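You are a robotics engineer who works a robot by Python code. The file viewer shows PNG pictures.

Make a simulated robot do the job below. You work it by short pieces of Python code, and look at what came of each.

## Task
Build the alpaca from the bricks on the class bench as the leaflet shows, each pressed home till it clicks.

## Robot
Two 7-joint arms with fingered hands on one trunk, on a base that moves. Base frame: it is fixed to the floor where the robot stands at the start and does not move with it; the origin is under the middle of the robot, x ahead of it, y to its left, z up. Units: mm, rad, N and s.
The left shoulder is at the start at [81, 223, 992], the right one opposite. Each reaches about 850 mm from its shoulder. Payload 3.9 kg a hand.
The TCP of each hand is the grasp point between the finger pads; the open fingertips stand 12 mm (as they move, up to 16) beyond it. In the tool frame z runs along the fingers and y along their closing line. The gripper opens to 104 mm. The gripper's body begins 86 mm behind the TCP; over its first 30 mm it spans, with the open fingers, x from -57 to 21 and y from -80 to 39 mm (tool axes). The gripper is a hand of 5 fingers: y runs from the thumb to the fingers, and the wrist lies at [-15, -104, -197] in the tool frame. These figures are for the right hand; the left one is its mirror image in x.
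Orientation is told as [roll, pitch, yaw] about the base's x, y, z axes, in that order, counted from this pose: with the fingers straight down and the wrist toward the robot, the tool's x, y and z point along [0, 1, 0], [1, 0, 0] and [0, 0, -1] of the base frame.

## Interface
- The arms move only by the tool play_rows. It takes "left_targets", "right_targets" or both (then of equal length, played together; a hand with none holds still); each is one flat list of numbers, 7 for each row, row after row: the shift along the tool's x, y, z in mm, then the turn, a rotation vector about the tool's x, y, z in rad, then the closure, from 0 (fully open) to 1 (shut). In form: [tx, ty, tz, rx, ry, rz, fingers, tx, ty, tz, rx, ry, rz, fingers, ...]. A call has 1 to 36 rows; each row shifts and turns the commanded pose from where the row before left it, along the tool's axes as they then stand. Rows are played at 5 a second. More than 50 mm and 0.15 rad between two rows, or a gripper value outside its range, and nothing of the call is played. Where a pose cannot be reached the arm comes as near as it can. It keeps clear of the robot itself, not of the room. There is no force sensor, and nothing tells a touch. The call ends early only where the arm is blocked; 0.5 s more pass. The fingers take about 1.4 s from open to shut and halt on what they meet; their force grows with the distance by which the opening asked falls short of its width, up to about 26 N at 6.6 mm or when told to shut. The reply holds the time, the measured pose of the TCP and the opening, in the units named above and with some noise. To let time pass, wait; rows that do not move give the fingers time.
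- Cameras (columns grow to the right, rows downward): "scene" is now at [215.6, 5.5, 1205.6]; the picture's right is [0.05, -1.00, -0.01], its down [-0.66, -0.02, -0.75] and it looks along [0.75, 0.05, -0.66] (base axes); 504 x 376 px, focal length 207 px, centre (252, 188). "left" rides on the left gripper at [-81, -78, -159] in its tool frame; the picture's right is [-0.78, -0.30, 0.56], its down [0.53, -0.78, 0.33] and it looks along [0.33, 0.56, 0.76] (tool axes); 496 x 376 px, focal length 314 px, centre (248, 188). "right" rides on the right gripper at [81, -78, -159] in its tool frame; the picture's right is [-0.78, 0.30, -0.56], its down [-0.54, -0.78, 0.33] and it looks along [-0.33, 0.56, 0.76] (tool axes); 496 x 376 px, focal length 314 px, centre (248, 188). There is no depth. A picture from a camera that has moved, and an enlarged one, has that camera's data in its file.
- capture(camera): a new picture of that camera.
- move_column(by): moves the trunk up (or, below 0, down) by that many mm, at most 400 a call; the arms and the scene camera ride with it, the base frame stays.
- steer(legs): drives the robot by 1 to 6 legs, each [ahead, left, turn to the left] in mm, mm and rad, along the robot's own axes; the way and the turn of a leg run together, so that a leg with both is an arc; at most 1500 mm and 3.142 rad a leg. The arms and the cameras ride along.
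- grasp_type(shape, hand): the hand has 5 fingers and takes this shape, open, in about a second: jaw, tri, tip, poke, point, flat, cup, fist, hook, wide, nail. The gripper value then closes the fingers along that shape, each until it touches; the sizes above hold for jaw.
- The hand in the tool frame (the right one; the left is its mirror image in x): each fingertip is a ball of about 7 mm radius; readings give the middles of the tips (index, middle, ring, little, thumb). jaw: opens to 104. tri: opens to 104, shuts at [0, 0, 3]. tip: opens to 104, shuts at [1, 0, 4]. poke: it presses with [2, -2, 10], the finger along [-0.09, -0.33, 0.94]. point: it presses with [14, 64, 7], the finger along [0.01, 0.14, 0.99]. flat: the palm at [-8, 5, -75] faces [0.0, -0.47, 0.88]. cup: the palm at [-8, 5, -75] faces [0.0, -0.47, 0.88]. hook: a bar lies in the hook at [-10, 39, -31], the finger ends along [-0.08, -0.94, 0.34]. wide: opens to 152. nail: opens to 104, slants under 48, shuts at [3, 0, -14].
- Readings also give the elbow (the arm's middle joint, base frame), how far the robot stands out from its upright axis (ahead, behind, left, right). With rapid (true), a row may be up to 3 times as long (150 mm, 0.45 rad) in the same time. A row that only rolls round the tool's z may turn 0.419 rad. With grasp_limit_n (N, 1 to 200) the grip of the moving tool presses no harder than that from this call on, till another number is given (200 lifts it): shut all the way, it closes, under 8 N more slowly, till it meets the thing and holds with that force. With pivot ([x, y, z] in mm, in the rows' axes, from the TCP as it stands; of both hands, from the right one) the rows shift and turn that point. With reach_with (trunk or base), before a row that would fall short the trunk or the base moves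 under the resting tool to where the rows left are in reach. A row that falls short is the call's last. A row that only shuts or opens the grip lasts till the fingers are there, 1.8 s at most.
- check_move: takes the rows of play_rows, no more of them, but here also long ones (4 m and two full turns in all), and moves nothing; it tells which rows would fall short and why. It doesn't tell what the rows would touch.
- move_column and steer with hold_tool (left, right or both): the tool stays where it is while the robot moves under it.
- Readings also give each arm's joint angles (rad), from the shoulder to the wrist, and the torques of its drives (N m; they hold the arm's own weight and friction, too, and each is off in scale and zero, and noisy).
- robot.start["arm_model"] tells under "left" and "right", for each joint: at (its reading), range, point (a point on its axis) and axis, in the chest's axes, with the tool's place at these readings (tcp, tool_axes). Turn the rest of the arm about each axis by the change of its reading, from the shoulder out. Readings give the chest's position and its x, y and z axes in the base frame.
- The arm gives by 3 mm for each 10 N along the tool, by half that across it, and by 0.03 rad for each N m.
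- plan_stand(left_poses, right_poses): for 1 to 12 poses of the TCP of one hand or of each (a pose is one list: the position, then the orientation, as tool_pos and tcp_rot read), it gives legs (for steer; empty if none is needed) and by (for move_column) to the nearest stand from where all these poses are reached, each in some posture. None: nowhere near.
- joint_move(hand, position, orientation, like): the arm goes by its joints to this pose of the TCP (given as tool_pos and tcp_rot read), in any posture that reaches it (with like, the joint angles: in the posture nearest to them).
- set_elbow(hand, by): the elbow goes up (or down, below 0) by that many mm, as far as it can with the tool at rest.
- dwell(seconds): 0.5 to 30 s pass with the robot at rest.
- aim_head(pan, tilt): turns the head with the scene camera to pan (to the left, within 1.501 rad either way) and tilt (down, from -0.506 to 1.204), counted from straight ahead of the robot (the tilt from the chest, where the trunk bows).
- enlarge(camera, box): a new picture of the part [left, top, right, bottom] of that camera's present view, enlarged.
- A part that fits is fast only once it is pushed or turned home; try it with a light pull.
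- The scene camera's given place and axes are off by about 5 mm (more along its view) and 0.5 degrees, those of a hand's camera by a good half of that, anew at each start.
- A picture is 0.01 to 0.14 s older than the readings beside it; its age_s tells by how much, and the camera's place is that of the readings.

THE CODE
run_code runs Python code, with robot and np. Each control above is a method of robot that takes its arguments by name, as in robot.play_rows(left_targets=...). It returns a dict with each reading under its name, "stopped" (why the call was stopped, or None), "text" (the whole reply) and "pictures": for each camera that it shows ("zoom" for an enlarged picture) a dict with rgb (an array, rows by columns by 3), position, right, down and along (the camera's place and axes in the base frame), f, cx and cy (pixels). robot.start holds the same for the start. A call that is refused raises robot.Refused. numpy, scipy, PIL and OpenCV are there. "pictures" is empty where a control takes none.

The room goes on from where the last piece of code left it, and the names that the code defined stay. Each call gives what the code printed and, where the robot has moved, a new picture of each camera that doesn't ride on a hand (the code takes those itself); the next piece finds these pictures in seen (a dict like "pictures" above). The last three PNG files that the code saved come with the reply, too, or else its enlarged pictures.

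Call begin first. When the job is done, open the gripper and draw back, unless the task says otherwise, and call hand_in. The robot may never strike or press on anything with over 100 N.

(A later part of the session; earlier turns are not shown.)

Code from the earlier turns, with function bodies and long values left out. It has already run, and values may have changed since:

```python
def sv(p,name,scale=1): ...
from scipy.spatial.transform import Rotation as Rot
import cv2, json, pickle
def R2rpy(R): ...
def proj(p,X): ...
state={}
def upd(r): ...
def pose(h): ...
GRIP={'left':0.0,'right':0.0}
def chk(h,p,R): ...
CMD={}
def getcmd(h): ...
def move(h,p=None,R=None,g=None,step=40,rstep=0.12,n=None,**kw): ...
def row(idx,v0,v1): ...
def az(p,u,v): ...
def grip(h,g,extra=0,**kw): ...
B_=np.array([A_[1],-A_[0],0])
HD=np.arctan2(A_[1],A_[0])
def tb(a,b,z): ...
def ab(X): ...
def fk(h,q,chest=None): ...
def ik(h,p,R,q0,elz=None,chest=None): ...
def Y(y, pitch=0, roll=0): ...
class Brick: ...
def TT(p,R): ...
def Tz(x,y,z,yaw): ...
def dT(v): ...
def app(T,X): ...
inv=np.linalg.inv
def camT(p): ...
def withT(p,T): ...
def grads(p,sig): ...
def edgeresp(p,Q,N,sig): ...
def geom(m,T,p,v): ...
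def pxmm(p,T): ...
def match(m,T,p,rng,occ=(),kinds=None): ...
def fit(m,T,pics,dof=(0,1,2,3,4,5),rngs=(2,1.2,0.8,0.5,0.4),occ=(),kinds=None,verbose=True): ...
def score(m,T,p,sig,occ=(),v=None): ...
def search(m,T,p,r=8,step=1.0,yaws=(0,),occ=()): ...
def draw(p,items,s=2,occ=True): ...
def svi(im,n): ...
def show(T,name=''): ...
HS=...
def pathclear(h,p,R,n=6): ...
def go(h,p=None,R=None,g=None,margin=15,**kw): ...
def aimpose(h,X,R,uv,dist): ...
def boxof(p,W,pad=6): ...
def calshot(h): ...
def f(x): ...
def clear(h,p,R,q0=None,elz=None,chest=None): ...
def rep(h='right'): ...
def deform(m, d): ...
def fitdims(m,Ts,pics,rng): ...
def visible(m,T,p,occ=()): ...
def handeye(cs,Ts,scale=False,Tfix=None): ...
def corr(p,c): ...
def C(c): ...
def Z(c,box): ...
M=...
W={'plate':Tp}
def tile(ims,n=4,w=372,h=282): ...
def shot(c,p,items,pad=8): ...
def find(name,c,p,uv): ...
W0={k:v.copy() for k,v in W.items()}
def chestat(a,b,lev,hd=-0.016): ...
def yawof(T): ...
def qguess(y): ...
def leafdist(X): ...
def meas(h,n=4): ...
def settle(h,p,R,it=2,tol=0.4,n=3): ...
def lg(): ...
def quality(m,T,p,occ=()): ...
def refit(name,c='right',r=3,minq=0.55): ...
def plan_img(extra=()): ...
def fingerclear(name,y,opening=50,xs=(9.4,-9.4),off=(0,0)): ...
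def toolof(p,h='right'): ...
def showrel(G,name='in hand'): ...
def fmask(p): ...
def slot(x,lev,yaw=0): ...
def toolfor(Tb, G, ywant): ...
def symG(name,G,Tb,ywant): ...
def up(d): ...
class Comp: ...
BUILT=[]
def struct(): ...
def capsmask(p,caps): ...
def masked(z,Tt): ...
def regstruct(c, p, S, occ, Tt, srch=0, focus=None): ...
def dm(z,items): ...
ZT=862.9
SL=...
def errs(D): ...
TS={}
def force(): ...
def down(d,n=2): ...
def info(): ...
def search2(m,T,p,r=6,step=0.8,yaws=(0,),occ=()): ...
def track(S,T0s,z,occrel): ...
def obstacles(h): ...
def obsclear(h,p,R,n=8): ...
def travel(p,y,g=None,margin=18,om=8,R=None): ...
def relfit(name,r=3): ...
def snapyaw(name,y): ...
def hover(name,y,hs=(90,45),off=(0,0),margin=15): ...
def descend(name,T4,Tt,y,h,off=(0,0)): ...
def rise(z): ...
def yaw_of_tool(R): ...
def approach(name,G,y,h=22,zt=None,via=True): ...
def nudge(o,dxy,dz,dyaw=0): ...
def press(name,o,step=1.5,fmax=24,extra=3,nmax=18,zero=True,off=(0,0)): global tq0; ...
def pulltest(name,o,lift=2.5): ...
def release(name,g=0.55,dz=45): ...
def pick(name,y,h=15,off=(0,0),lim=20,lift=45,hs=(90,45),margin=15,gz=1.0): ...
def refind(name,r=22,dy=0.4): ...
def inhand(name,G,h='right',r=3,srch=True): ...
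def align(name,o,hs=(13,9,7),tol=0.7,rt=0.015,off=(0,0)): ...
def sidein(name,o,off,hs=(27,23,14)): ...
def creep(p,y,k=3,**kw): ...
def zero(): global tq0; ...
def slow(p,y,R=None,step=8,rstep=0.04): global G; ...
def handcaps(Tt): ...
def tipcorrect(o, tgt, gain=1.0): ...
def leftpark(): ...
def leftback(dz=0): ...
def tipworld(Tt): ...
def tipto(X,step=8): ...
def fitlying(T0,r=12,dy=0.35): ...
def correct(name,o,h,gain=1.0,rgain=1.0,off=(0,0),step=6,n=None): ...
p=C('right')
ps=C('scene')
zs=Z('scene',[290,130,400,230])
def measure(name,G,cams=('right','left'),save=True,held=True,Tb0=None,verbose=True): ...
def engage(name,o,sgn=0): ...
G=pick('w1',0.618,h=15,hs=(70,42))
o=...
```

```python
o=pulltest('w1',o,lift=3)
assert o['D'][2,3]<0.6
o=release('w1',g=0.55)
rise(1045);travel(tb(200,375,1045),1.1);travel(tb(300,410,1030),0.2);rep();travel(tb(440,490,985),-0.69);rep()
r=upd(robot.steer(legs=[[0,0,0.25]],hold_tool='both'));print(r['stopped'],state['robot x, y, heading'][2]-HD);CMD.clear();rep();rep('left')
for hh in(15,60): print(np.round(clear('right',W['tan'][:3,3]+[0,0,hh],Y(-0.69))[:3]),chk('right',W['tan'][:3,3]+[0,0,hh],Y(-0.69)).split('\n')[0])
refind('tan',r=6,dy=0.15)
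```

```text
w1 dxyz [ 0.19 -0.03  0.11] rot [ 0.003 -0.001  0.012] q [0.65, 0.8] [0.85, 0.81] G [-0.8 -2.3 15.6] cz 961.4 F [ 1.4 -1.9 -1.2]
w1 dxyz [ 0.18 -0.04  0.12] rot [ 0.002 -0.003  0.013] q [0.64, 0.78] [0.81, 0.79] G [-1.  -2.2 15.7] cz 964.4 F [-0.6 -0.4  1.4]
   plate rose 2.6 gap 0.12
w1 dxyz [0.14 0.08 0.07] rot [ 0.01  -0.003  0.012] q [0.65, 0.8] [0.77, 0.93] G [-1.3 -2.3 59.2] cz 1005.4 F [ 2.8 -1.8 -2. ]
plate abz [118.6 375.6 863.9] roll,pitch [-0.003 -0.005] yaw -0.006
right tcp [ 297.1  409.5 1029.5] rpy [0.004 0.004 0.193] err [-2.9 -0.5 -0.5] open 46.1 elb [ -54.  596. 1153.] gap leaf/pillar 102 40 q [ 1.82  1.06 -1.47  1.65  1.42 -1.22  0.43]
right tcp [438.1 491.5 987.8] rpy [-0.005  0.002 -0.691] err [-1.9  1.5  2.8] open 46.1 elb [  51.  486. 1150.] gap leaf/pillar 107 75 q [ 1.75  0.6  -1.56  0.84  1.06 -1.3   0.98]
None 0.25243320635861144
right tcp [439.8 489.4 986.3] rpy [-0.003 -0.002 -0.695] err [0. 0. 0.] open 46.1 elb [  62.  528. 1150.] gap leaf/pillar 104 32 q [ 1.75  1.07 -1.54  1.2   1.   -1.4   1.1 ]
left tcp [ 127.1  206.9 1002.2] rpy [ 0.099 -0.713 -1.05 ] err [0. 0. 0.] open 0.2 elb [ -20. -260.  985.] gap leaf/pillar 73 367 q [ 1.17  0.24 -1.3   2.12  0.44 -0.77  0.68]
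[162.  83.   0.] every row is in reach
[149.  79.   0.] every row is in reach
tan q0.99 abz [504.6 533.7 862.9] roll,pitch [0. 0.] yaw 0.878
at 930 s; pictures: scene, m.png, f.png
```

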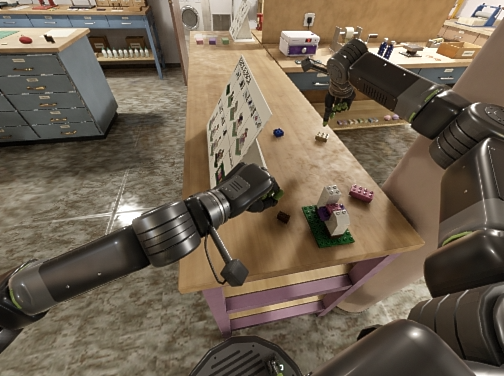

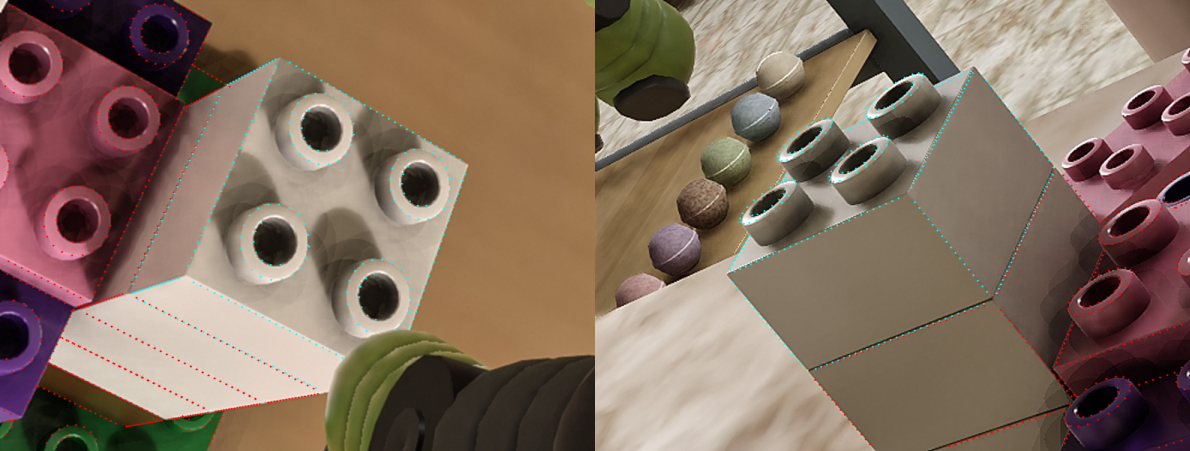

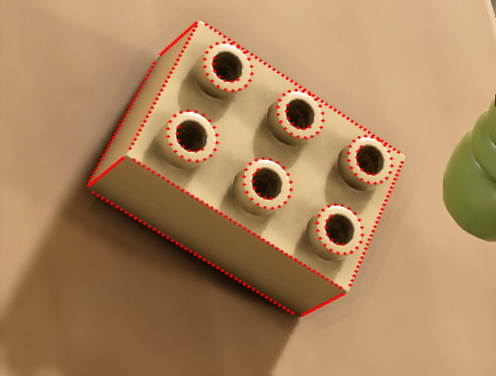

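```python
G=pick('tan',-0.69,h=15,off=(6.5,0),hs=(70,42));rep()
go('right',tb(440,485,975),step=12);rep()
r=upd(robot.steer(legs=[[0,0,-0.25]],hold_tool='both'));print(r['stopped'],ab([*state['robot x, y, heading'][:2],0]),state['robot x, y, heading'][2]-HD);CMD.clear();rep();rep('left')
G,z,T=inhand('tan',G);svi(draw(z,[(M['tan'],T)],1),'h.png')
```

```text
tan q0.97 abz [502.8 533.3 863.1] roll,pitch [0. 0.] yaw 0.877
tan q0.95 abz [504.  533.4 862.7] roll,pitch [0. 0.] yaw 0.878
tan q0.94 abz [503.4 533.4 862.3] roll,pitch [0. 0.] yaw 0.876
before grip xyz(tool) [-7.4   0.73 18.86] tilt [ 0.002 -0.006] yaw 0.0
tan q0.93 abz [502.1 534.1 862.4] roll,pitch [0. 0.] yaw 0.875
before grip xyz(tool) [-5.89  0.75 15.76] tilt [ 0.002 -0.006] yaw 0.0
opening 24.1
q0.93 xyz(tool) [-7.08 -1.5  16.16] tilt [0.022 0.011] yaw -0.017
q0.96 xyz(tool) [-7.26 -1.36 16.24] tilt [0.019 0.013] yaw -0.01
opening 23.7
right tcp [507.2 529.1 923.6] rpy [-0.005 -0.001 -0.695] err [0.3 1.4 1.5] open 23.7 elb [ 113.  463. 1125.] gap leaf/pillar 144 89 q [ 1.63  0.82 -1.55  0.6   1.08 -1.1   0.84]
right tcp [439.5 485.8 977.2] rpy [ 0.003 -0.001 -0.696] err [-0.5  0.8  2.2] open 23.0 elb [  62.  529. 1140.] gap leaf/pillar 100 30 q [ 1.73  1.07 -1.54  1.22  0.99 -1.39  1.12]
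None [-265.9   95.5    0. ] 0.00043320635861143764
right tcp [439.6 484.2 978.3] rpy [ 0.004 -0.001 -0.696] err [0. 0. 0.] open 24.3 elb [  53.  486. 1148.] gap leaf/pillar 98 78 q [ 1.69  0.6  -1.49  0.86  1.   -1.3   1.  ]
left tcp [ 127.   206.7 1002.3] rpy [ 0.096 -0.712 -1.048] err [0. 0. 0.] open 0.2 elb [  25. -255.  972.] gap leaf/pillar 73 368 q [ 1.06  0.45 -1.19  2.29  0.31 -0.92  0.76]
q0.89 xyz(tool) [-7.03 -1.54 16.18] tilt [0.01  0.008] yaw -0.02
at 950 s; pictures: scene, h.png
```

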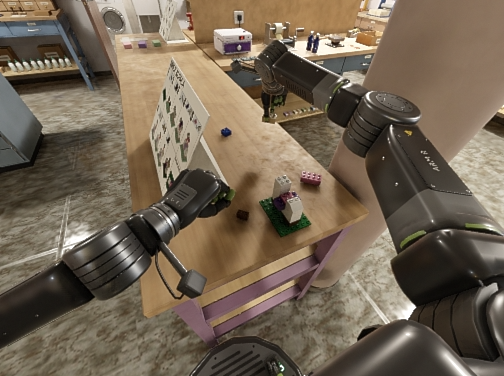

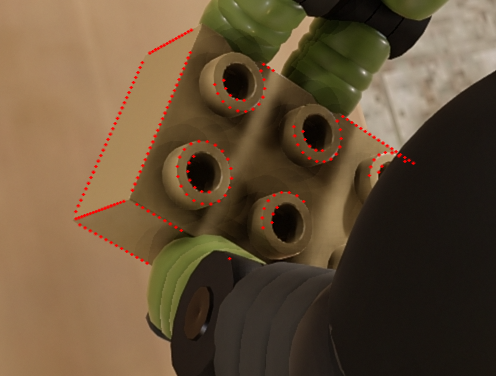

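```python
travel(tb(330,420,1040),-0.1);rep();travel(tb(240,380,1045),0.8);rep()
go('left',getcmd('left')[0]+[0,0,15],step=10);upd(robot.dwell(seconds=0.5))
o=approach('tan',G,1.57,h=22,zt=1045,via=False);o=align('tan',o);o=engage('tan',o)
if o['D'][2,3]<3.95: o=press('tan',o,zero=False)
```

```text
right tcp [ 330.8  420.8 1038.7] rpy [ 0.001  0.001 -0.1  ] err [ 0.8  0.8 -1.3] open 22.9 elb [ -28.  577. 1157.] gap leaf/pillar 89 33 q [ 1.78  0.96 -1.41  1.55  1.23 -1.34  0.71]
right tcp [ 240.8  382.6 1045.3] rpy [-0.001  0.002  0.803] err [0.8 2.6 0.3] open 22.9 elb [ -71.  606. 1143.] gap leaf/pillar 92 35 q [ 1.7   1.13 -1.27  1.7   1.77 -1.28 -0.21]
right tcp [ 150.8  374.8 1001.9] rpy [ 0.008 -0.009  1.585] err [-0.9  0.3 -1.7] open 22.8 elb [ -92.  616. 1127.] gap leaf/pillar 115 34 q [ 1.56  1.2  -1.24  1.75  2.14 -1.47 -0.98]
tan dxyz [-0.95 -0.07 20.65] rot [0.001 0.024 0.006] q [0.63, 0.8] [0.85, 0.78] G [-5.4 -2.3 15.1] cz 1003.6 F [-0.   0.2 -0.1]
tan dxyz [ 0.01 -1.23 13.49] rot [0.005 0.017 0.002] q [0.65, 0.78] [0.82, 0.77] G [-5.3 -2.4 15. ] cz 995.8 F [-0.1 -0.  -0.1]
tan dxyz [ 0.04 -0.77  9.5 ] rot [ 0.009 -0.018 -0.004] q [0.67, 0.79] [0.86, 0.78] G [-5.9 -2.5 14.8] cz 991.3 F [0.2 0.  0.3]
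tan dxyz [ 0.8  -0.28  6.59] rot [ 0.005 -0.004 -0.003] q [0.65, 0.79] [0.87, 0.81] G [-6.  -2.4 15. ] cz 988.8 F [-0.1 -0.3  0. ]
tan dxyz [ 0.03 -0.39  7.32] rot [ 0.007 -0.004 -0.002] q [0.64, 0.81] [0.88, 0.82] G [-6.  -2.4 14.9] cz 989.2 F [-0.3  0.2  0. ]
tan dxyz [-0.3  -0.04  5.67] rot [0.006 0.009 0.031] q [0.64, 0.8] [0.88, 0.82] G [-5.9 -2.4 14.9] cz 988.2 F [-0.5  0.3 -0.1]
tan dxyz [-1.08 -0.24  4.81] rot [ 0.012  0.007 -0.005] q [0.64, 0.8] [0.87, 0.8] G [-5.5 -2.3 15.1] cz 987.2 F [-1.   0.5  0.2]
tan dxyz [-0.57 -0.03  4.34] rot [ 0.012  0.009 -0.007] q [0.66, 0.81] [0.86, 0.8] G [-5.5 -2.4 15.1] cz 986.2 F [ 0.4 -0.4  0.1]
tan dxyz [-0.06  0.07  3.6 ] rot [0.005 0.016 0.005] q [0.64, 0.8] [0.86, 0.84] G [-5.4 -2.4 14.9] cz 985.2 F [ 0.7 -0.7 -2.2]
tan dxyz [-0.03  0.04  3.43] rot [0.004 0.017 0.006] q [0.65, 0.8] [0.85, 0.86] G [-5.3 -2.5 14.7] cz 983.7 F [ 0.7 -1.2 -3.5]
tan dxyz [-0.03  0.06  3.35] rot [0.007 0.012 0.006] q [0.63, 0.79] [0.84, 0.85] G [-5.4 -2.4 14.6] cz 982.2 F [ 0.   0.7 -5.2]
tan dxyz [-0.03  0.16  3.04] rot [0.006 0.019 0.007] q [0.64, 0.8] [0.85, 0.83] G [-5.4 -2.4 14.5] cz 980.7 F [ 0.2 -1.4 -7. ]
tan dxyz [-0.03  0.15  2.82] rot [0.003 0.024 0.007] q [0.63, 0.8] [0.85, 0.83] G [-5.4 -2.5 14.4] cz 979.2 F [ 0.1 -1.7 -8.6]
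tan dxyz [-0.05  0.1   1.31] rot [0.003 0.044 0.009] q [0.63, 0.79] [0.77, 0.85] G [-5.1 -2.4 14.5] cz 977.7 F [ 1.1 -0.7 -8.6]
tan dxyz [-0.15  0.09  0.21] rot [-0.006  0.039  0.011] q [0.67, 0.79] [0.88, 0.56] G [-5.2 -2.5 14.8] cz 976.2 F [-0.1 -0.8 -8.9]
tan dxyz [-0.04  0.18  0.04] rot [0.005 0.006 0.011] q [0.65, 0.8] [0.9, 0.89] G [-5.7 -2.6 14. ] cz 973.2 F [ -1.   -1.3 -13. ]
at 979 s; pictures: scene, m.png
```

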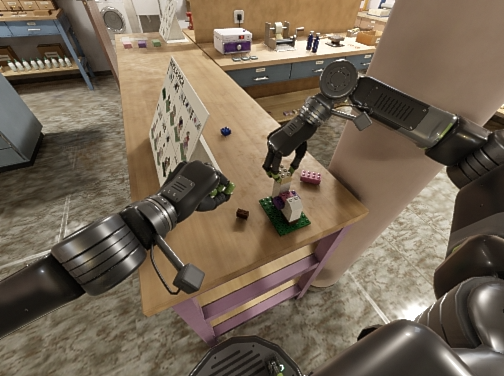

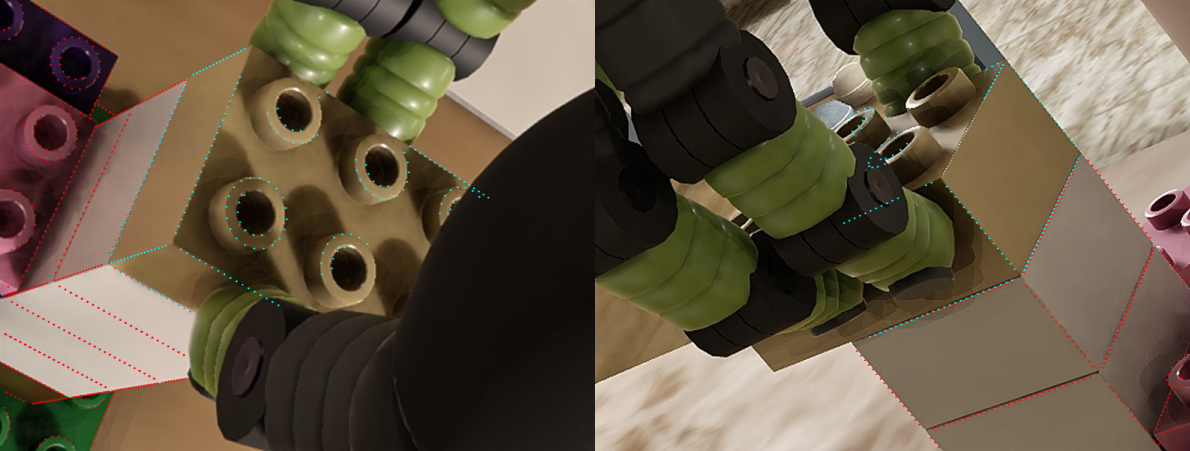

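```python
o=pulltest('tan',o,lift=3)
assert o['D'][2,3]<0.6
o=release('tan',g=0.55)
leftpark();rise(1060);travel(tb(130,290,1060),0.9)
upd(robot.grasp_type(shape='tip',hand='right'));GRIP['right']=0;CMD.pop('right',None);grip('right',0.55);rep()
refind('ear',r=6,dy=0.15)
def Ly(y,th): return Y(y)@Rot.from_euler('y',th).as_matrix()
def obsat(p,R):
    O,ro=obstacles('right');X=p+HS[:,:3]@R.T;return (np.linalg.norm(X[:,None]-O[None],axis=2)-HS[:,3:4]-ro[None]).min()
y=snapyaw('ear',0.794)
for th in(0,-0.15,-0.25,-0.35):
    print(th,[(np.round(clear('right',W['ear'][:3,3]+[0,0,hh],Ly(y,th))[:3]).tolist(),round(obsat(W['ear'][:3,3]+[0,0,hh],Ly(y,th)))) for hh in(14,50,100)])
```

```text
tan dxyz [-0.05  0.19  0.07] rot [0.007 0.004 0.01 ] q [0.63, 0.8] [0.92, 0.8] G [-5.8 -2.2 15. ] cz 981.8 F [ 0.1 -0.7 -0.9]
tan dxyz [-0.04  0.18  0.04] rot [0.008 0.004 0.011] q [0.65, 0.75] [0.92, 0.81] G [-6.1 -2.2 15.1] cz 984.8 F [-0.6  0.8  1.5]
   plate rose 1.0 gap 0.04
tan dxyz [-0.02  0.2   0.  ] rot [0.013 0.002 0.012] q [0.65, 0.79] [0.84, 0.89] G [-6.2 -1.6 59.3] cz 1025.8 F [-0.2 -0.3 -0.2]
plate abz [119.4 374.8 864.4] roll,pitch [-0.001 -0.005] yaw -0.012
left tcp [  89.7 -130.1 1062.2] rpy [ 0.097 -0.714 -1.048] err [-0.3 -0.1  2.2] open 96.3 elb [-287. -449. 1152.] gap leaf/pillar 288 705 q [ 1.42  1.8  -1.33  2.35  2.74 -0.45 -1.25]
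right tcp [ 130.6  292.  1057.6] rpy [0.    0.004 0.904] err [0. 0. 0.] open 46.1 elb [ -88.  613. 1151.] gap leaf/pillar 62 59 q [ 1.76  1.18 -1.24  2.14  1.78 -1.26  0.12]
ear q0.99 abz [153.1 264.7 862.9] roll,pitch [0. 0.] yaw 0.802
0 [([83.0, 53.0, 0.0], 10), ([68.0, 51.0, 0.0], 29), ([50.0, 49.0, 0.0], 48)]
-0.15 [([83.0, 50.0, 0.0], 25), ([69.0, 48.0, 0.0], 36), ([53.0, 46.0, 0.0], 52)]
-0.25 [([83.0, 49.0, 0.0], 34), ([70.0, 46.0, 0.0], 38), ([55.0, 43.0, 0.0], 54)]
-0.35 [([84.0, 47.0, 0.0], 36), ([72.0, 44.0, 0.0], 40), ([58.0, 41.0, 0.0], 54)]
at 999 s; pictures: scene, m.png, f.png
```

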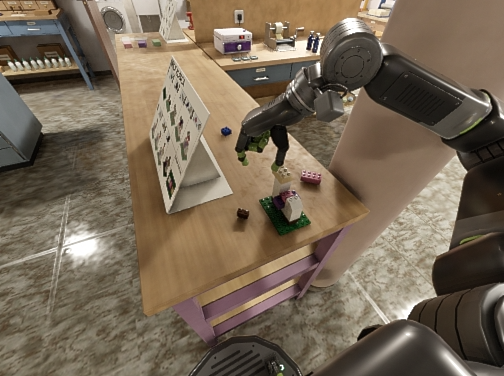

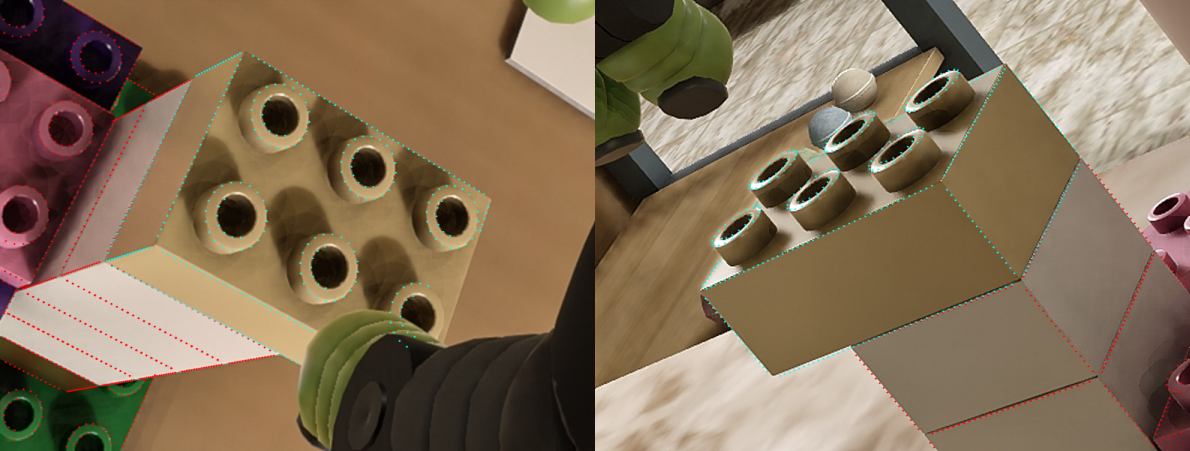

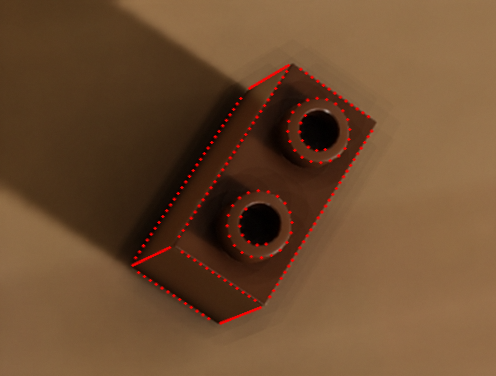

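```python
print(state['left_shape'],state['left_opening'],state['left_fingertips'])
R=Ly(y,-0.2);ft=np.array(state['right_fingertips']);mid=(ft[0]+ft[4])/2;print(mid)
for hh in(90,45):
    go('right',W['ear'][:3,3]+[0,0,hh]-R@mid,R,step=12,rstep=0.06);upd(robot.dwell(seconds=0.5));T4,Tt,z=relfit('ear')
rep()
for k,(hh,gn) in enumerate(((24,1),(11.5,0.7),(10.3,0.7),(10.3,0.6))):
    d=T4[:3,3]+[0,0,hh]-app(Tt,mid);print(np.round(d,1))
    if k==3 and np.abs(d).max()<0.8: break
    d[:2]*=gn;move('right',getcmd('right')[0]+d,step=6);upd(robot.dwell(seconds=0.5));T4,Tt,z=relfit('ear',r=2)
print('pinch in brick',np.round(app(inv(T4),app(Tt,mid)),1));G=inv(Tt)@T4
grip('right',1.0,grasp_limit_n=12);upd(robot.dwell(seconds=0.5));print(state['right_opening'],state['right_fingertips'])
move('right',getcmd('right')[0]+[0,0,8],step=3);upd(robot.dwell(seconds=0.5));G,z,T=inhand('ear',G);show(T);print(state['right_opening']);svi(draw(z,[(M['ear'],T)],1),'h.png')
```

```text
fist 96.3 [[-5.6, -4.7, -58.4], [9.0, -7.1, -56.6], [25.3, -10.2, -62.5], [37.1, -9.9, -67.2], [-20.2, 18.4, -19.5]]
[ 0.2  -1.    3.55]
ear q0.95 abz [154.2 263.1 861.8] roll,pitch [0. 0.] yaw 0.806
ear q0.95 abz [153.4 263.  861.6] roll,pitch [0. 0.] yaw 0.809
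right tcp [152.  262.1 912.3] rpy [-0.2    0.001  0.798] err [-2.   0.2  0.9] open 46.6 elb [ -58.  598. 1104.] gap leaf/pillar 69 47 q [ 1.47  1.08 -1.46  2.3   1.02 -1.09  0.46]
[  0.5  -0.3 -22. ]
ear q0.96 abz [152.9 263.9 862.2] roll,pitch [0. 0.] yaw 0.811
[  0.4  -0.6 -12.3]
ear q0.94 abz [153.5 263.9 862.9] roll,pitch [0. 0.] yaw 0.812
[-0.4 -0.4 -1.7]
ear q0.93 abz [153.6 264.3 863.2] roll,pitch [0. 0.] yaw 0.811
[ 0.  -0.6 -0.1]
pinch in brick [ 0.6  0.1 10.4]
27.3 [[-0.3, 19.6, 4.2], [-8.9, -5.0, -53.8], [-25.3, -7.3, -61.5], [-36.0, -8.1, -67.5], [0.7, -20.9, 3.2]]
q0.93 xyz(tool) [ 1.23  0.28 14.44] tilt [ 0.183 -0.012] yaw -1.562
 abz [153.1 262.9 870.7] roll,pitch [-0.016 -0.007] yaw 0.811
27.3
at 1011 s; pictures: scene, h.png
```

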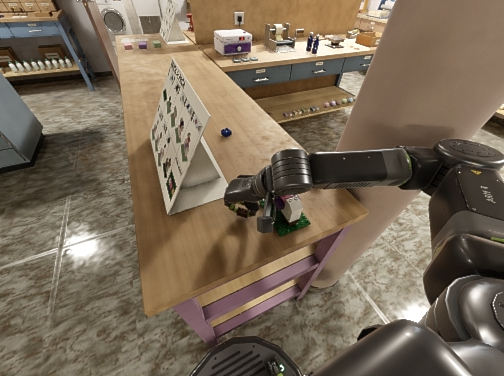

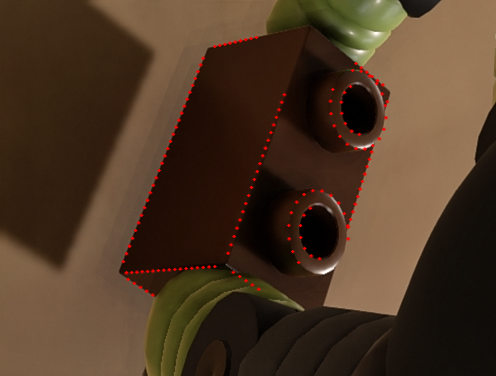

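```python
go('right',getcmd('right')[0]+[0,0,60],step=10);go('right',tb(145,275,1060),step=12);upd(robot.dwell(seconds=0.5));G,z,T=inhand('ear',G)
G=symG('ear',G,W['plate']@SL['ear'],1.57);Tt=up(55)@W['plate']@SL['ear']@inv(G);print(ab(Tt[:3,3]),R2rpy(Tt[:3,:3])-[0,0,HD],obsclear('right',Tt[:3,3],Tt[:3,:3]))
go('right',Tt[:3,3],Tt[:3,:3],step=10,rstep=0.06);upd(robot.dwell(seconds=0.5));rep();G,z,T=inhand('ear',G)
leftback(65)
Tt=up(22)@W['plate']@SL['ear']@inv(G);go('right',Tt[:3,3],Tt[:3,:3],step=8);upd(robot.dwell(seconds=0.5));o=measure('ear',G)
```

```text
q0.99 xyz(tool) [ 1.17  0.32 14.5 ] tilt [ 0.185 -0.011] yaw -1.561
[ 141.9  375.3 1054. ] [-0.1854222   0.00869358  1.54808699] 29.267332788555457
right tcp [ 140.3  374.2 1055.9] rpy [-0.184  0.011  1.538] err [-1.6 -1.1  1.9] open 27.3 elb [-120.  628. 1137.] gap leaf/pillar 118 52 q [ 1.65  1.29 -1.17  1.9   2.1  -1.42 -0.92]
q1.00 xyz(tool) [ 1.15  0.39 14.66] tilt [ 0.192 -0.016] yaw -1.56
left tcp [ 126.8  208.5 1031.8] rpy [ 0.102 -0.718 -1.052] err [ 0.9  0.3 -0.1] open 96.3 elb [  42. -251. 1000.] gap leaf/pillar 77 366 q [ 1.17  0.44 -1.18  2.3   0.38 -0.96  0.8 ]
ear dxyz [-0.62  0.91 24.76] rot [-0.011 -0.001 -0.028] q [0.62, 0.8] [0.95, 0.65] G [ 1.6 -0.8 12.8] cz 1021.1 F [ 3.  -0.8 -3. ]
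at 1028 s; pictures: scene, m.png
```

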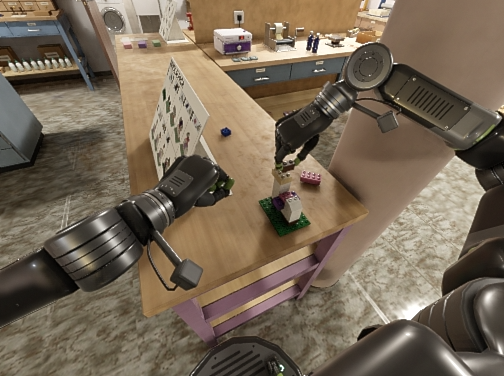

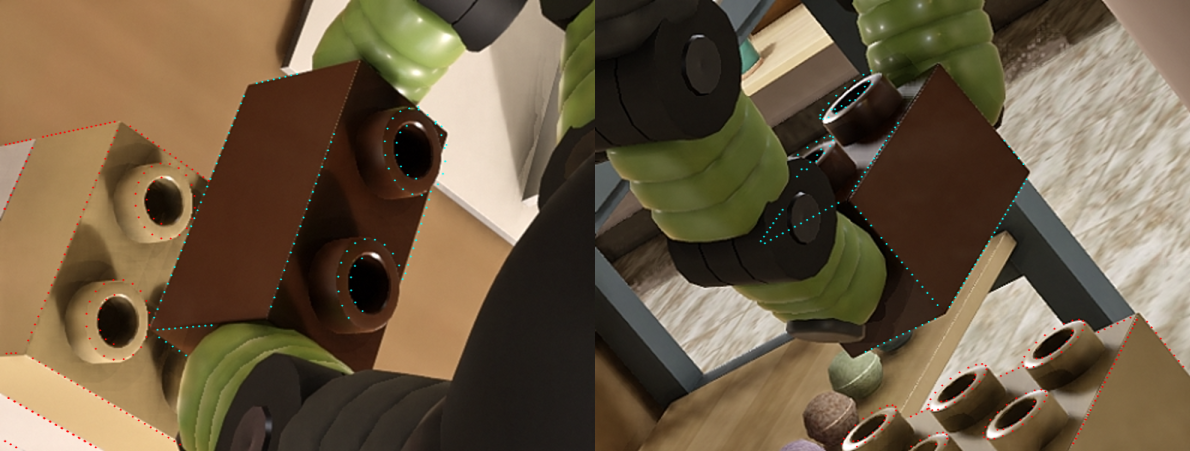

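```python
o=align('ear',o,tol=0.6,rt=0.02);o=engage('ear',o)
if o['D'][2,3]<3.95: o=press('ear',o,zero=False,step=1.2,fmax=13,extra=2.5)
```

```text
ear dxyz [ 0.86  0.39 13.26] rot [-0.008 -0.002  0.003] q [0.62, 0.8] [0.97, 0.82] G [ 1.1 -0.7 12.9] cz 1009.4 F [ 1.8 -0.5 -2.6]
ear dxyz [-0.5  -0.34  8.94] rot [-0.001 -0.004  0.004] q [0.62, 0.8] [0.96, 0.79] G [ 1.2 -0.8 12.9] cz 1005.1 F [ 1.2  0.9 -1.7]
ear dxyz [-0.05  0.01  6.27] rot [-0.003  0.003  0.005] q [0.64, 0.81] [0.95, 0.77] G [ 1.4 -0.9 12.8] cz 1003.1 F [ 1.9 -0.4 -2.9]
ear dxyz [0.26 0.21 6.14] rot [-0.004  0.001  0.004] q [0.63, 0.8] [0.96, 0.74] G [ 1.4 -0.9 12.8] cz 1002.1 F [ 0.1 -1.  -0.2]
ear dxyz [ 0.51 -0.08  4.78] rot [-0.009  0.003  0.001] q [0.62, 0.8] [0.92, 0.75] G [ 1.5 -1.1 12.6] cz 1001.1 F [ 0.1 -0.4  0.4]
ear dxyz [-0.13 -0.34  3.91] rot [-0.007  0.009  0.01 ] q [0.64, 0.8] [0.95, 0.77] G [ 1.5 -0.9 12.6] cz 1000.1 F [-0.6  0.7 -0.1]
ear dxyz [-0.14 -0.3   3.53] rot [-0.007 -0.033  0.004] q [0.64, 0.79] [0.96, 0.74] G [ 0.9 -1.  12.7] cz 998.9 F [-0.3 -0.6 -1. ]
ear dxyz [-0.04 -0.2   3.12] rot [ 0.004 -0.047  0.006] q [0.63, 0.8] [0.95, 0.77] G [ 0.7 -0.8 12.4] cz 997.7 F [-1.4  1.  -2.9]
ear dxyz [-0.   -0.22  2.95] rot [ 0.005 -0.058  0.007] q [0.62, 0.79] [0.95, 0.8] G [ 0.4 -0.7 12.4] cz 996.5 F [-1.9  1.1 -3.8]
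ear dxyz [-0.08 -0.05  0.4 ] rot [-0.002 -0.029  0.011] q [0.62, 0.81] [0.88, 0.74] G [ 0.7 -0.8 13.3] cz 995.3 F [-0.8 -0.7 -3.8]
ear dxyz [ 1.48  1.14 -1.88] rot [ 0.02  -0.004  0.01 ] q [0.62, 0.79] [0.94, 0.25] G [-0.   0.7 14.3] cz 992.8 F [-0.8  1.2 -6.4]
Traceback (most recent call last):
  File "code129", line 3, in <module>
    if o['D'][2,3]<3.95: o=press('ear',o,zero=False,step=1.2,fmax=13,extra=2.5)
                           ~~~~~^^^^^^^^^^^^^^^^^^^^^^^^^^^^^^^^^^^^^^^^^^^^^^^
  File "code58", line 19, in press
    if o['D'][2,3]<0.45 and extra: down(extra);o=measure(name,o['G'])
                                                 ~~~~~~~^^^^^^^^^^^^^
  File "code120", line 31, in measure
    if qb[0]<0.5 or min(qb)<0.35: raise Exception('poor brick fit')
                                  ^^^^^^^^^^^^^^^^^^^^^^^^^^^^^^^^^
Exception: poor brick fit
at 1042 s; pictures: scene, m.png
```

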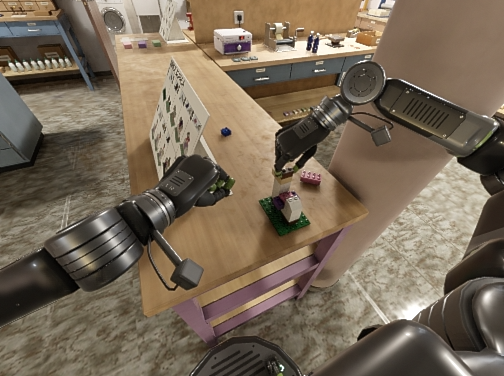

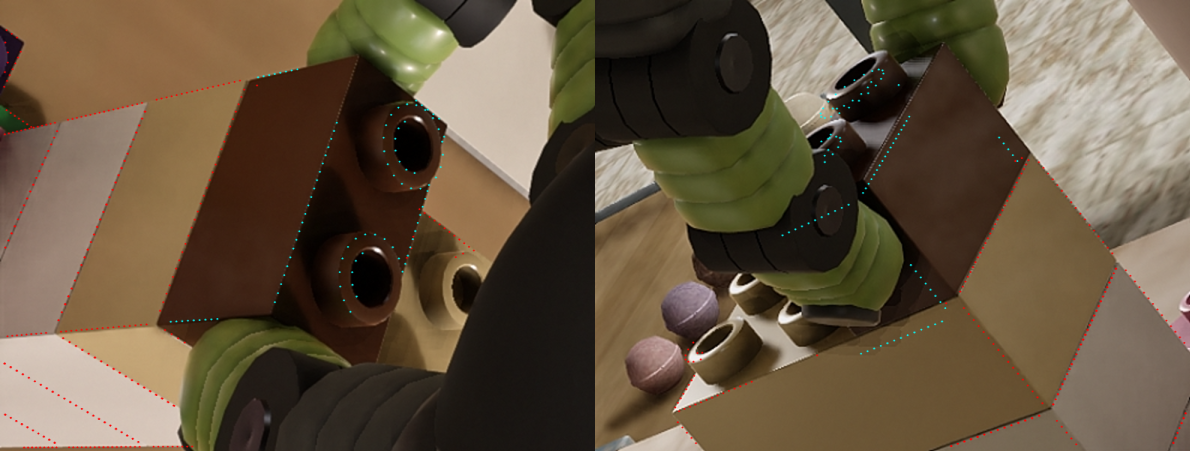

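```python
def seated(name,save=True):
    m=M[name];S=struct();Zb=[];Tt=toolof(C('right'));Trel=None
    for c in('right','left'):
        P=C(c);T0=TS[c];Trel=inv(T0)@Tt if Trel is None else Trel
        z=masked(shot(c,P,[(S,T0)],pad=4),T0@Trel);q,T=track(S,[T0,T0,W['plate']],z,[(m,SL[name])])
        zb=masked(shot(c,P,[(m,T@SL[name])],pad=11),T@Trel);T=fit(S,T,[z,zb],rngs=(0.6,0.45,0.35),occ=[(m,T@SL[name])],verbose=False)
        if q>0.5: TS[c]=T
        Zb.append(withT(zb,inv(T)@camT(zb)))
    occ=[(S,np.eye(4))];Tb=fit(m,SL[name],Zb,rngs=(0.9,0.7,0.5,0.35),occ=occ,verbose=False)
    D=inv(TT(SL[name][:3,3],np.eye(3)))@Tb@TT([0,0,0],SL[name][:3,:3].T)
    print(name,errs(D),[round(quality(m,Tb,z,occ),2) for z in Zb],'plate z',round(TS['left'][2,3],1),'F',force())
    if save: svi(np.hstack([cv2.resize(draw(z,[(S,np.eye(4)),(m,Tb)]),None,fx=0.6,fy=0.6,interpolation=cv2.INTER_AREA)[:451] for z in Zb]),'m.png')
    return D
seated('ear');down(1.5);seated('ear')
down(-5,n=3);seated('ear');down(-1.5);seated('ear');down(-2.5);D=seated('ear')
```

```text
ear dxyz [ 0.02 -0.23  0.11] rot [ 0.008 -0.009  0.009] [0.97, 0.82] plate z 864.5 F [-0.8  1.2 -6.4]
ear dxyz [ 0.04 -0.28  0.05] rot [ 0.003 -0.012  0.008] [0.97, 0.83] plate z 864.4 F [-2.2  0.9 -7.3]
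ear dxyz [ 0.05 -0.2   0.07] rot [ 0.005 -0.007  0.009] [0.98, 0.86] plate z 864.5 F [ 0.8 -1.5  0.4]
ear dxyz [ 0.05 -0.24  0.03] rot [ 0.002 -0.001  0.003] [0.95, 0.85] plate z 865.0 F [ 0.9 -1.   0.8]
ear dxyz [ 0.1  -0.24  0.01] rot [-0.003 -0.003  0.004] [0.95, 0.86] plate z 866.7 F [ 1.  -1.6  0.7]
at 1047 s; pictures: scene, m.png
```

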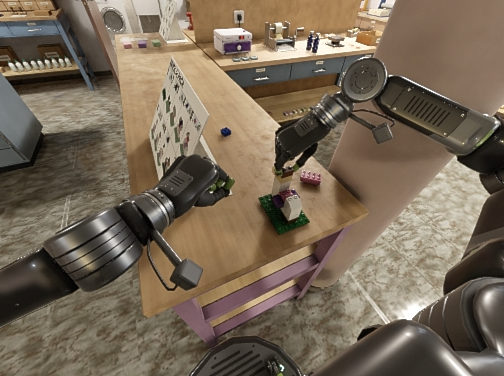

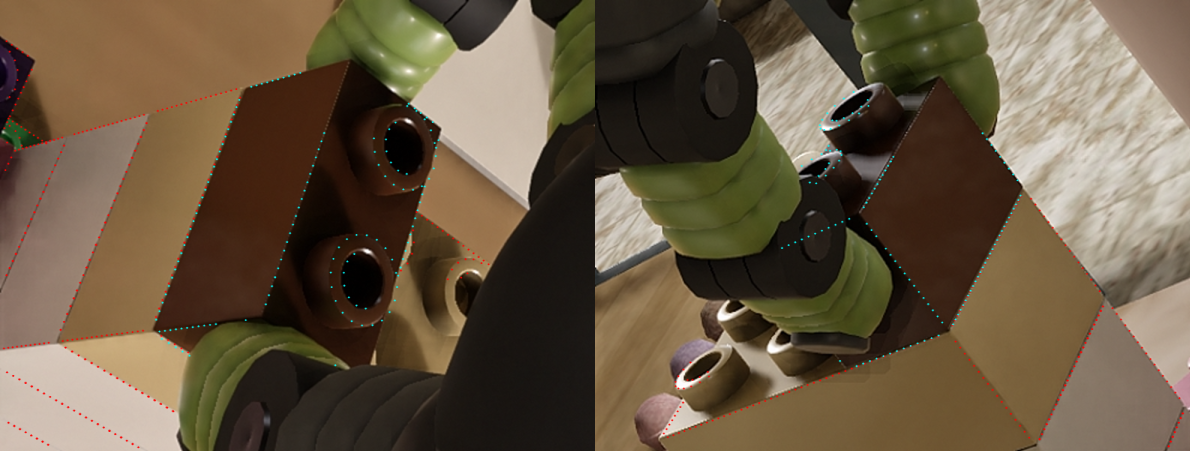

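```python
down(3.5,n=3);seated('ear',False)
grip('right',0.5);upd(robot.dwell(seconds=0.5));print(state['right_opening'])
move('right',getcmd('right')[0]+[0,0,55],step=8);upd(robot.dwell(seconds=0.5));seated('ear',False);BUILT.append('ear')
W['plate']=Tz(*TS['right'][:2,3],ZT,HD+yawof(TS['right']));show(TS['right']);show(W0['plate'],'plate at start')
# every brick against all the others
allb=list(BUILT)
for nme in allb:
    BUILT[:]=[b for b in allb if b!=nme]
    try: seated(nme,False)
    except Exception as e: print(nme,'?',e)
BUILT[:]=allb
pl=C('left');zl=shot('left',pl,[(struct(),TS['left'])],pad=4);sv(zl,'a.png',2)
```

```text
ear dxyz [-0.08 -0.28  0.26] rot [ 0.002 -0.003  0.006] [0.97, 0.8] plate z 864.5 F [ 0.8 -1.5  0.1]
52.0
ear dxyz [-0.02 -0.12  0.18] rot [ 0.005 -0.     0.004] [0.97, 0.89] plate z 864.4 F [ 1.5 -1.3 -0.2]
 abz [117.2 375.7 862.9] roll,pitch [-0.002 -0.002] yaw -0.019
plate at start abz [119.2 374.1 865. ] roll,pitch [0. 0.] yaw 0.022
br1 dxyz [-0.01  0.07  0.31] rot [ 0.003  0.003 -0.001] [0.98, 0.93] plate z 864.4 F [ 1.5 -1.3 -0.2]
br2 dxyz [0.03 0.04 0.27] rot [ 0.003 -0.005  0.   ] [0.97, 0.94] plate z 864.3 F [ 1.5 -1.3 -0.2]
w6 dxyz [-0.13 -0.21  0.63] rot [-0.026  0.001  0.   ] [0.57, 0.92] plate z 864.1 F [ 1.5 -1.3 -0.2]
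w2 dxyz [-0.03  0.04 -0.15] rot [0.004 0.003 0.   ] [0.25, 0.98] plate z 864.4 F [ 1.5 -1.3 -0.2]
pur dxyz [-0.11 -0.07  0.12] rot [0.003 0.002 0.001] [0.87, 0.81] plate z 864.4 F [ 1.5 -1.3 -0.2]
w3 dxyz [0.03 0.15 0.13] rot [-0.     0.001 -0.001] [0.37, 0.8] plate z 864.3 F [ 1.5 -1.3 -0.2]
pinkp dxyz [-0.05  0.08 -0.16] rot [ 0.005 -0.     0.003] [0.94, 0.88] plate z 864.3 F [ 1.5 -1.3 -0.2]
slope dxyz [ 0.01 -0.02  0.24] rot [-0.008  0.     0.002] [0.74, 0.77] plate z 864.2 F [ 1.5 -1.3 -0.2]
w4 dxyz [-0.05 -0.02 -0.05] rot [0.001 0.003 0.002] [0.56, 0.98] plate z 864.4 F [ 1.5 -1.3 -0.2]
w1 dxyz [0.12 0.08 0.01] rot [ 0.002 -0.003  0.01 ] [0.82, 0.94] plate z 864.5 F [ 1.5 -1.3 -0.2]
tan dxyz [-0.19  0.16  0.06] rot [0.003 0.008 0.009] [0.93, 0.91] plate z 864.4 F [ 1.5 -1.3 -0.2]
ear dxyz [ 0.01 -0.11  0.14] rot [ 0.006 -0.     0.003] [0.96, 0.89] plate z 864.5 F [ 1.5 -1.3 -0.2]
at 1053 s; pictures: scene, a.png
```

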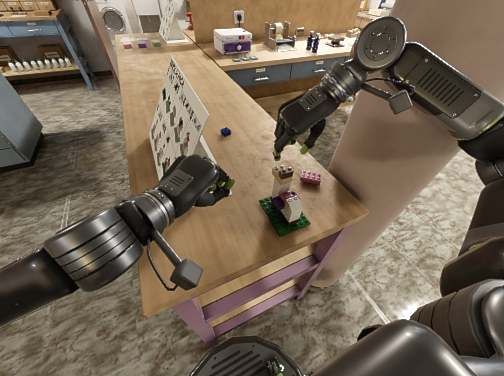

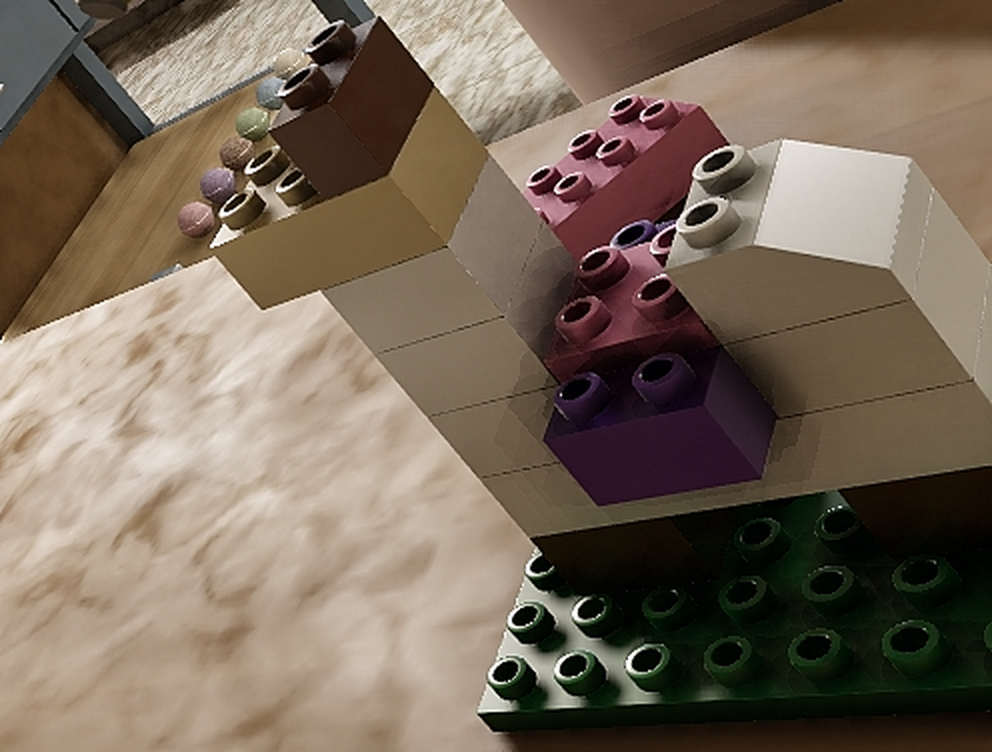

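```python
go('left',getcmd('left')[0]+[0,0,30]-B_*80,step=15);go('left',tb(90,-100,1100),step=25)
travel(tb(130,380,1130),0.9);travel(tb(100,400,1150),0.2)
upd(robot.grasp_type(shape='jaw',hand='left'));upd(robot.grasp_type(shape='jaw',hand='right'));GRIP['left']=GRIP['right']=0;CMD.clear();rep();rep('left')
upd(robot.dwell(seconds=2))
p=C('right');sv(p,'b.png',2)
for nme in('blue','pk4'):
    show(W0[nme],nme+' start')
    try: refit(nme,'scene',r=5,minq=0.3)
    except Exception as e: print(e)
ps=C('scene');print('leaflet',np.round(proj(ps,[tb(238.5,81.8,867),tb(236.7,268.9,867),tb(248,230.5,1129)])))
zs=Z('scene',[235,150,335,245]);sv(zs,'a.png',2)
```

```text
Traceback (most recent call last):
  File "code132", line 3, in <module>
    travel(tb(130,380,1130),0.9);travel(tb(100,400,1150),0.2)
    ~~~~~~^^^^^^^^^^^^^^^^^^^^^^
  File "code55", line 71, in travel
    if d<om: raise Exception(f'obstacle {d}')
             ^^^^^^^^^^^^^^^^^^^^^^^^^^^^^^^^
Exception: obstacle 7.993418027762054
at 1058 s; pictures: scene
```

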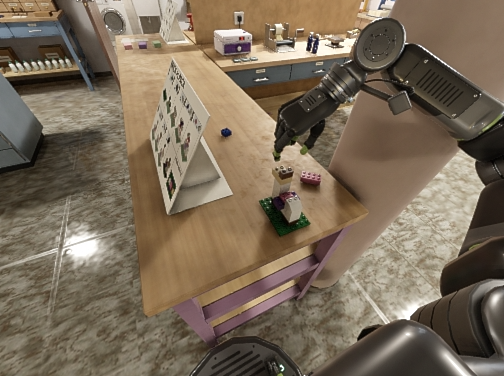

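```python
rise(1100);travel(tb(130,380,1140),0.9);travel(tb(100,400,1160),0.2)
upd(robot.grasp_type(shape='jaw',hand='left'));upd(robot.grasp_type(shape='jaw',hand='right'));GRIP['left']=GRIP['right']=0;CMD.clear();rep();rep('left')
upd(robot.dwell(seconds=2))
p=C('right');sv(p,'b.png',2)
for nme in('blue','pk4'):
    show(W0[nme],nme+' start')
    try: refit(nme,'scene',r=5,minq=0.3)
    except Exception as e: print(e)
ps=C('scene');print('leaflet',np.round(proj(ps,[tb(238.5,81.8,867),tb(236.7,268.9,867),tb(248,230.5,1129)])))
zs=Z('scene',[235,150,335,245]);sv(zs,'a.png',2)
```

```text
right tcp [  99.2  398.5 1161.9] rpy [-0.    -0.005  0.195] err [0. 0. 0.] open 100.7 elb [-136.  629. 1175.] gap leaf/pillar 171 92 q [ 2.    1.31 -1.07  2.11  1.7  -1.72  0.66]
left tcp [  87.4 -101.7 1101.2] rpy [ 0.102 -0.719 -1.052] err [0. 0. 0.] open 98.9 elb [-263. -455. 1140.] gap leaf/pillar 285 677 q [ 1.44  1.74 -1.15  2.4   2.48 -0.44 -0.82]
blue start abz [554.2 366.8 864.9] roll,pitch [0. 0.] yaw 0.266
blue q0.69 abz [560.4 368.1 862.9] roll,pitch [0. 0.] yaw 0.255
pk4 start abz [196.1 524.9 864.9] roll,pitch [0. 0.] yaw 0.849
pk4 q0.86 abz [197.5 526.3 862.9] roll,pitch [0. 0.] yaw 0.842
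leaflet [[169. 213.]
 [233. 193.]
 [210. 110.]]
at 1069 s; pictures: scene, b.png, a.png
```

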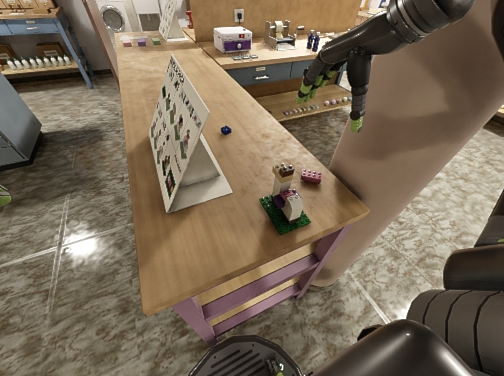

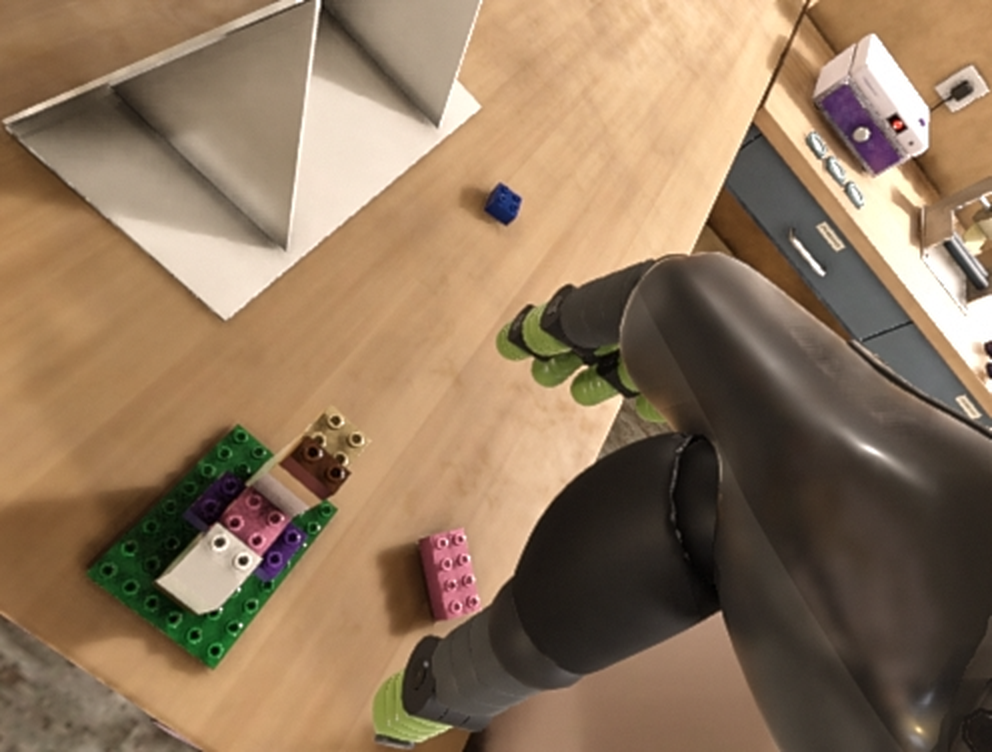

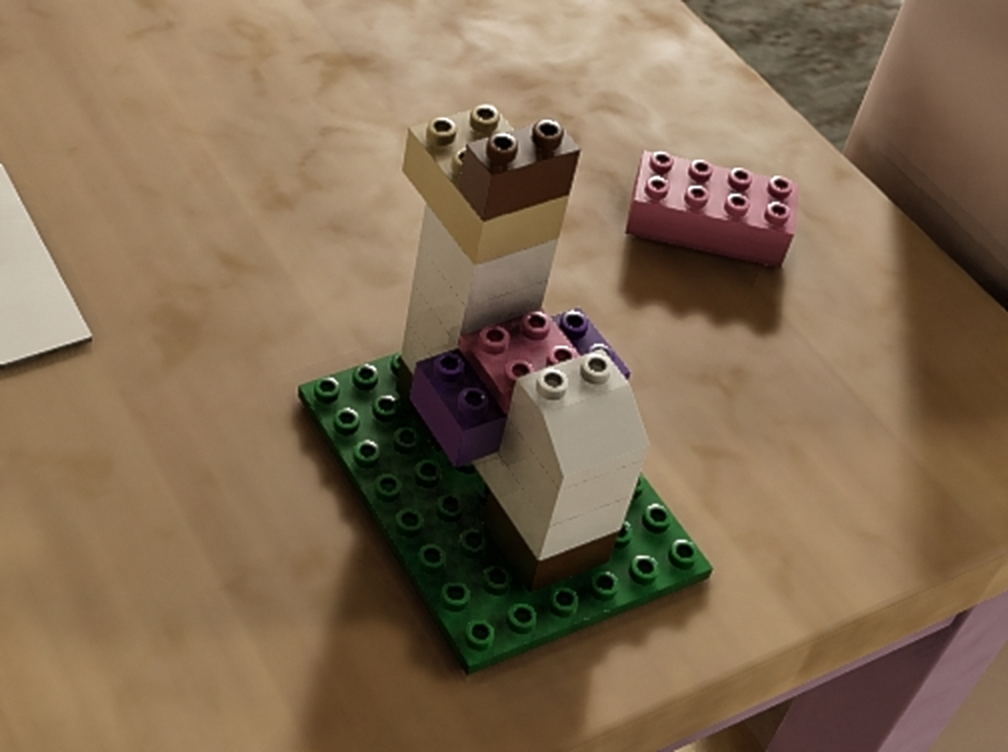

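Request:
hand_in()

```text
Handed in.
```

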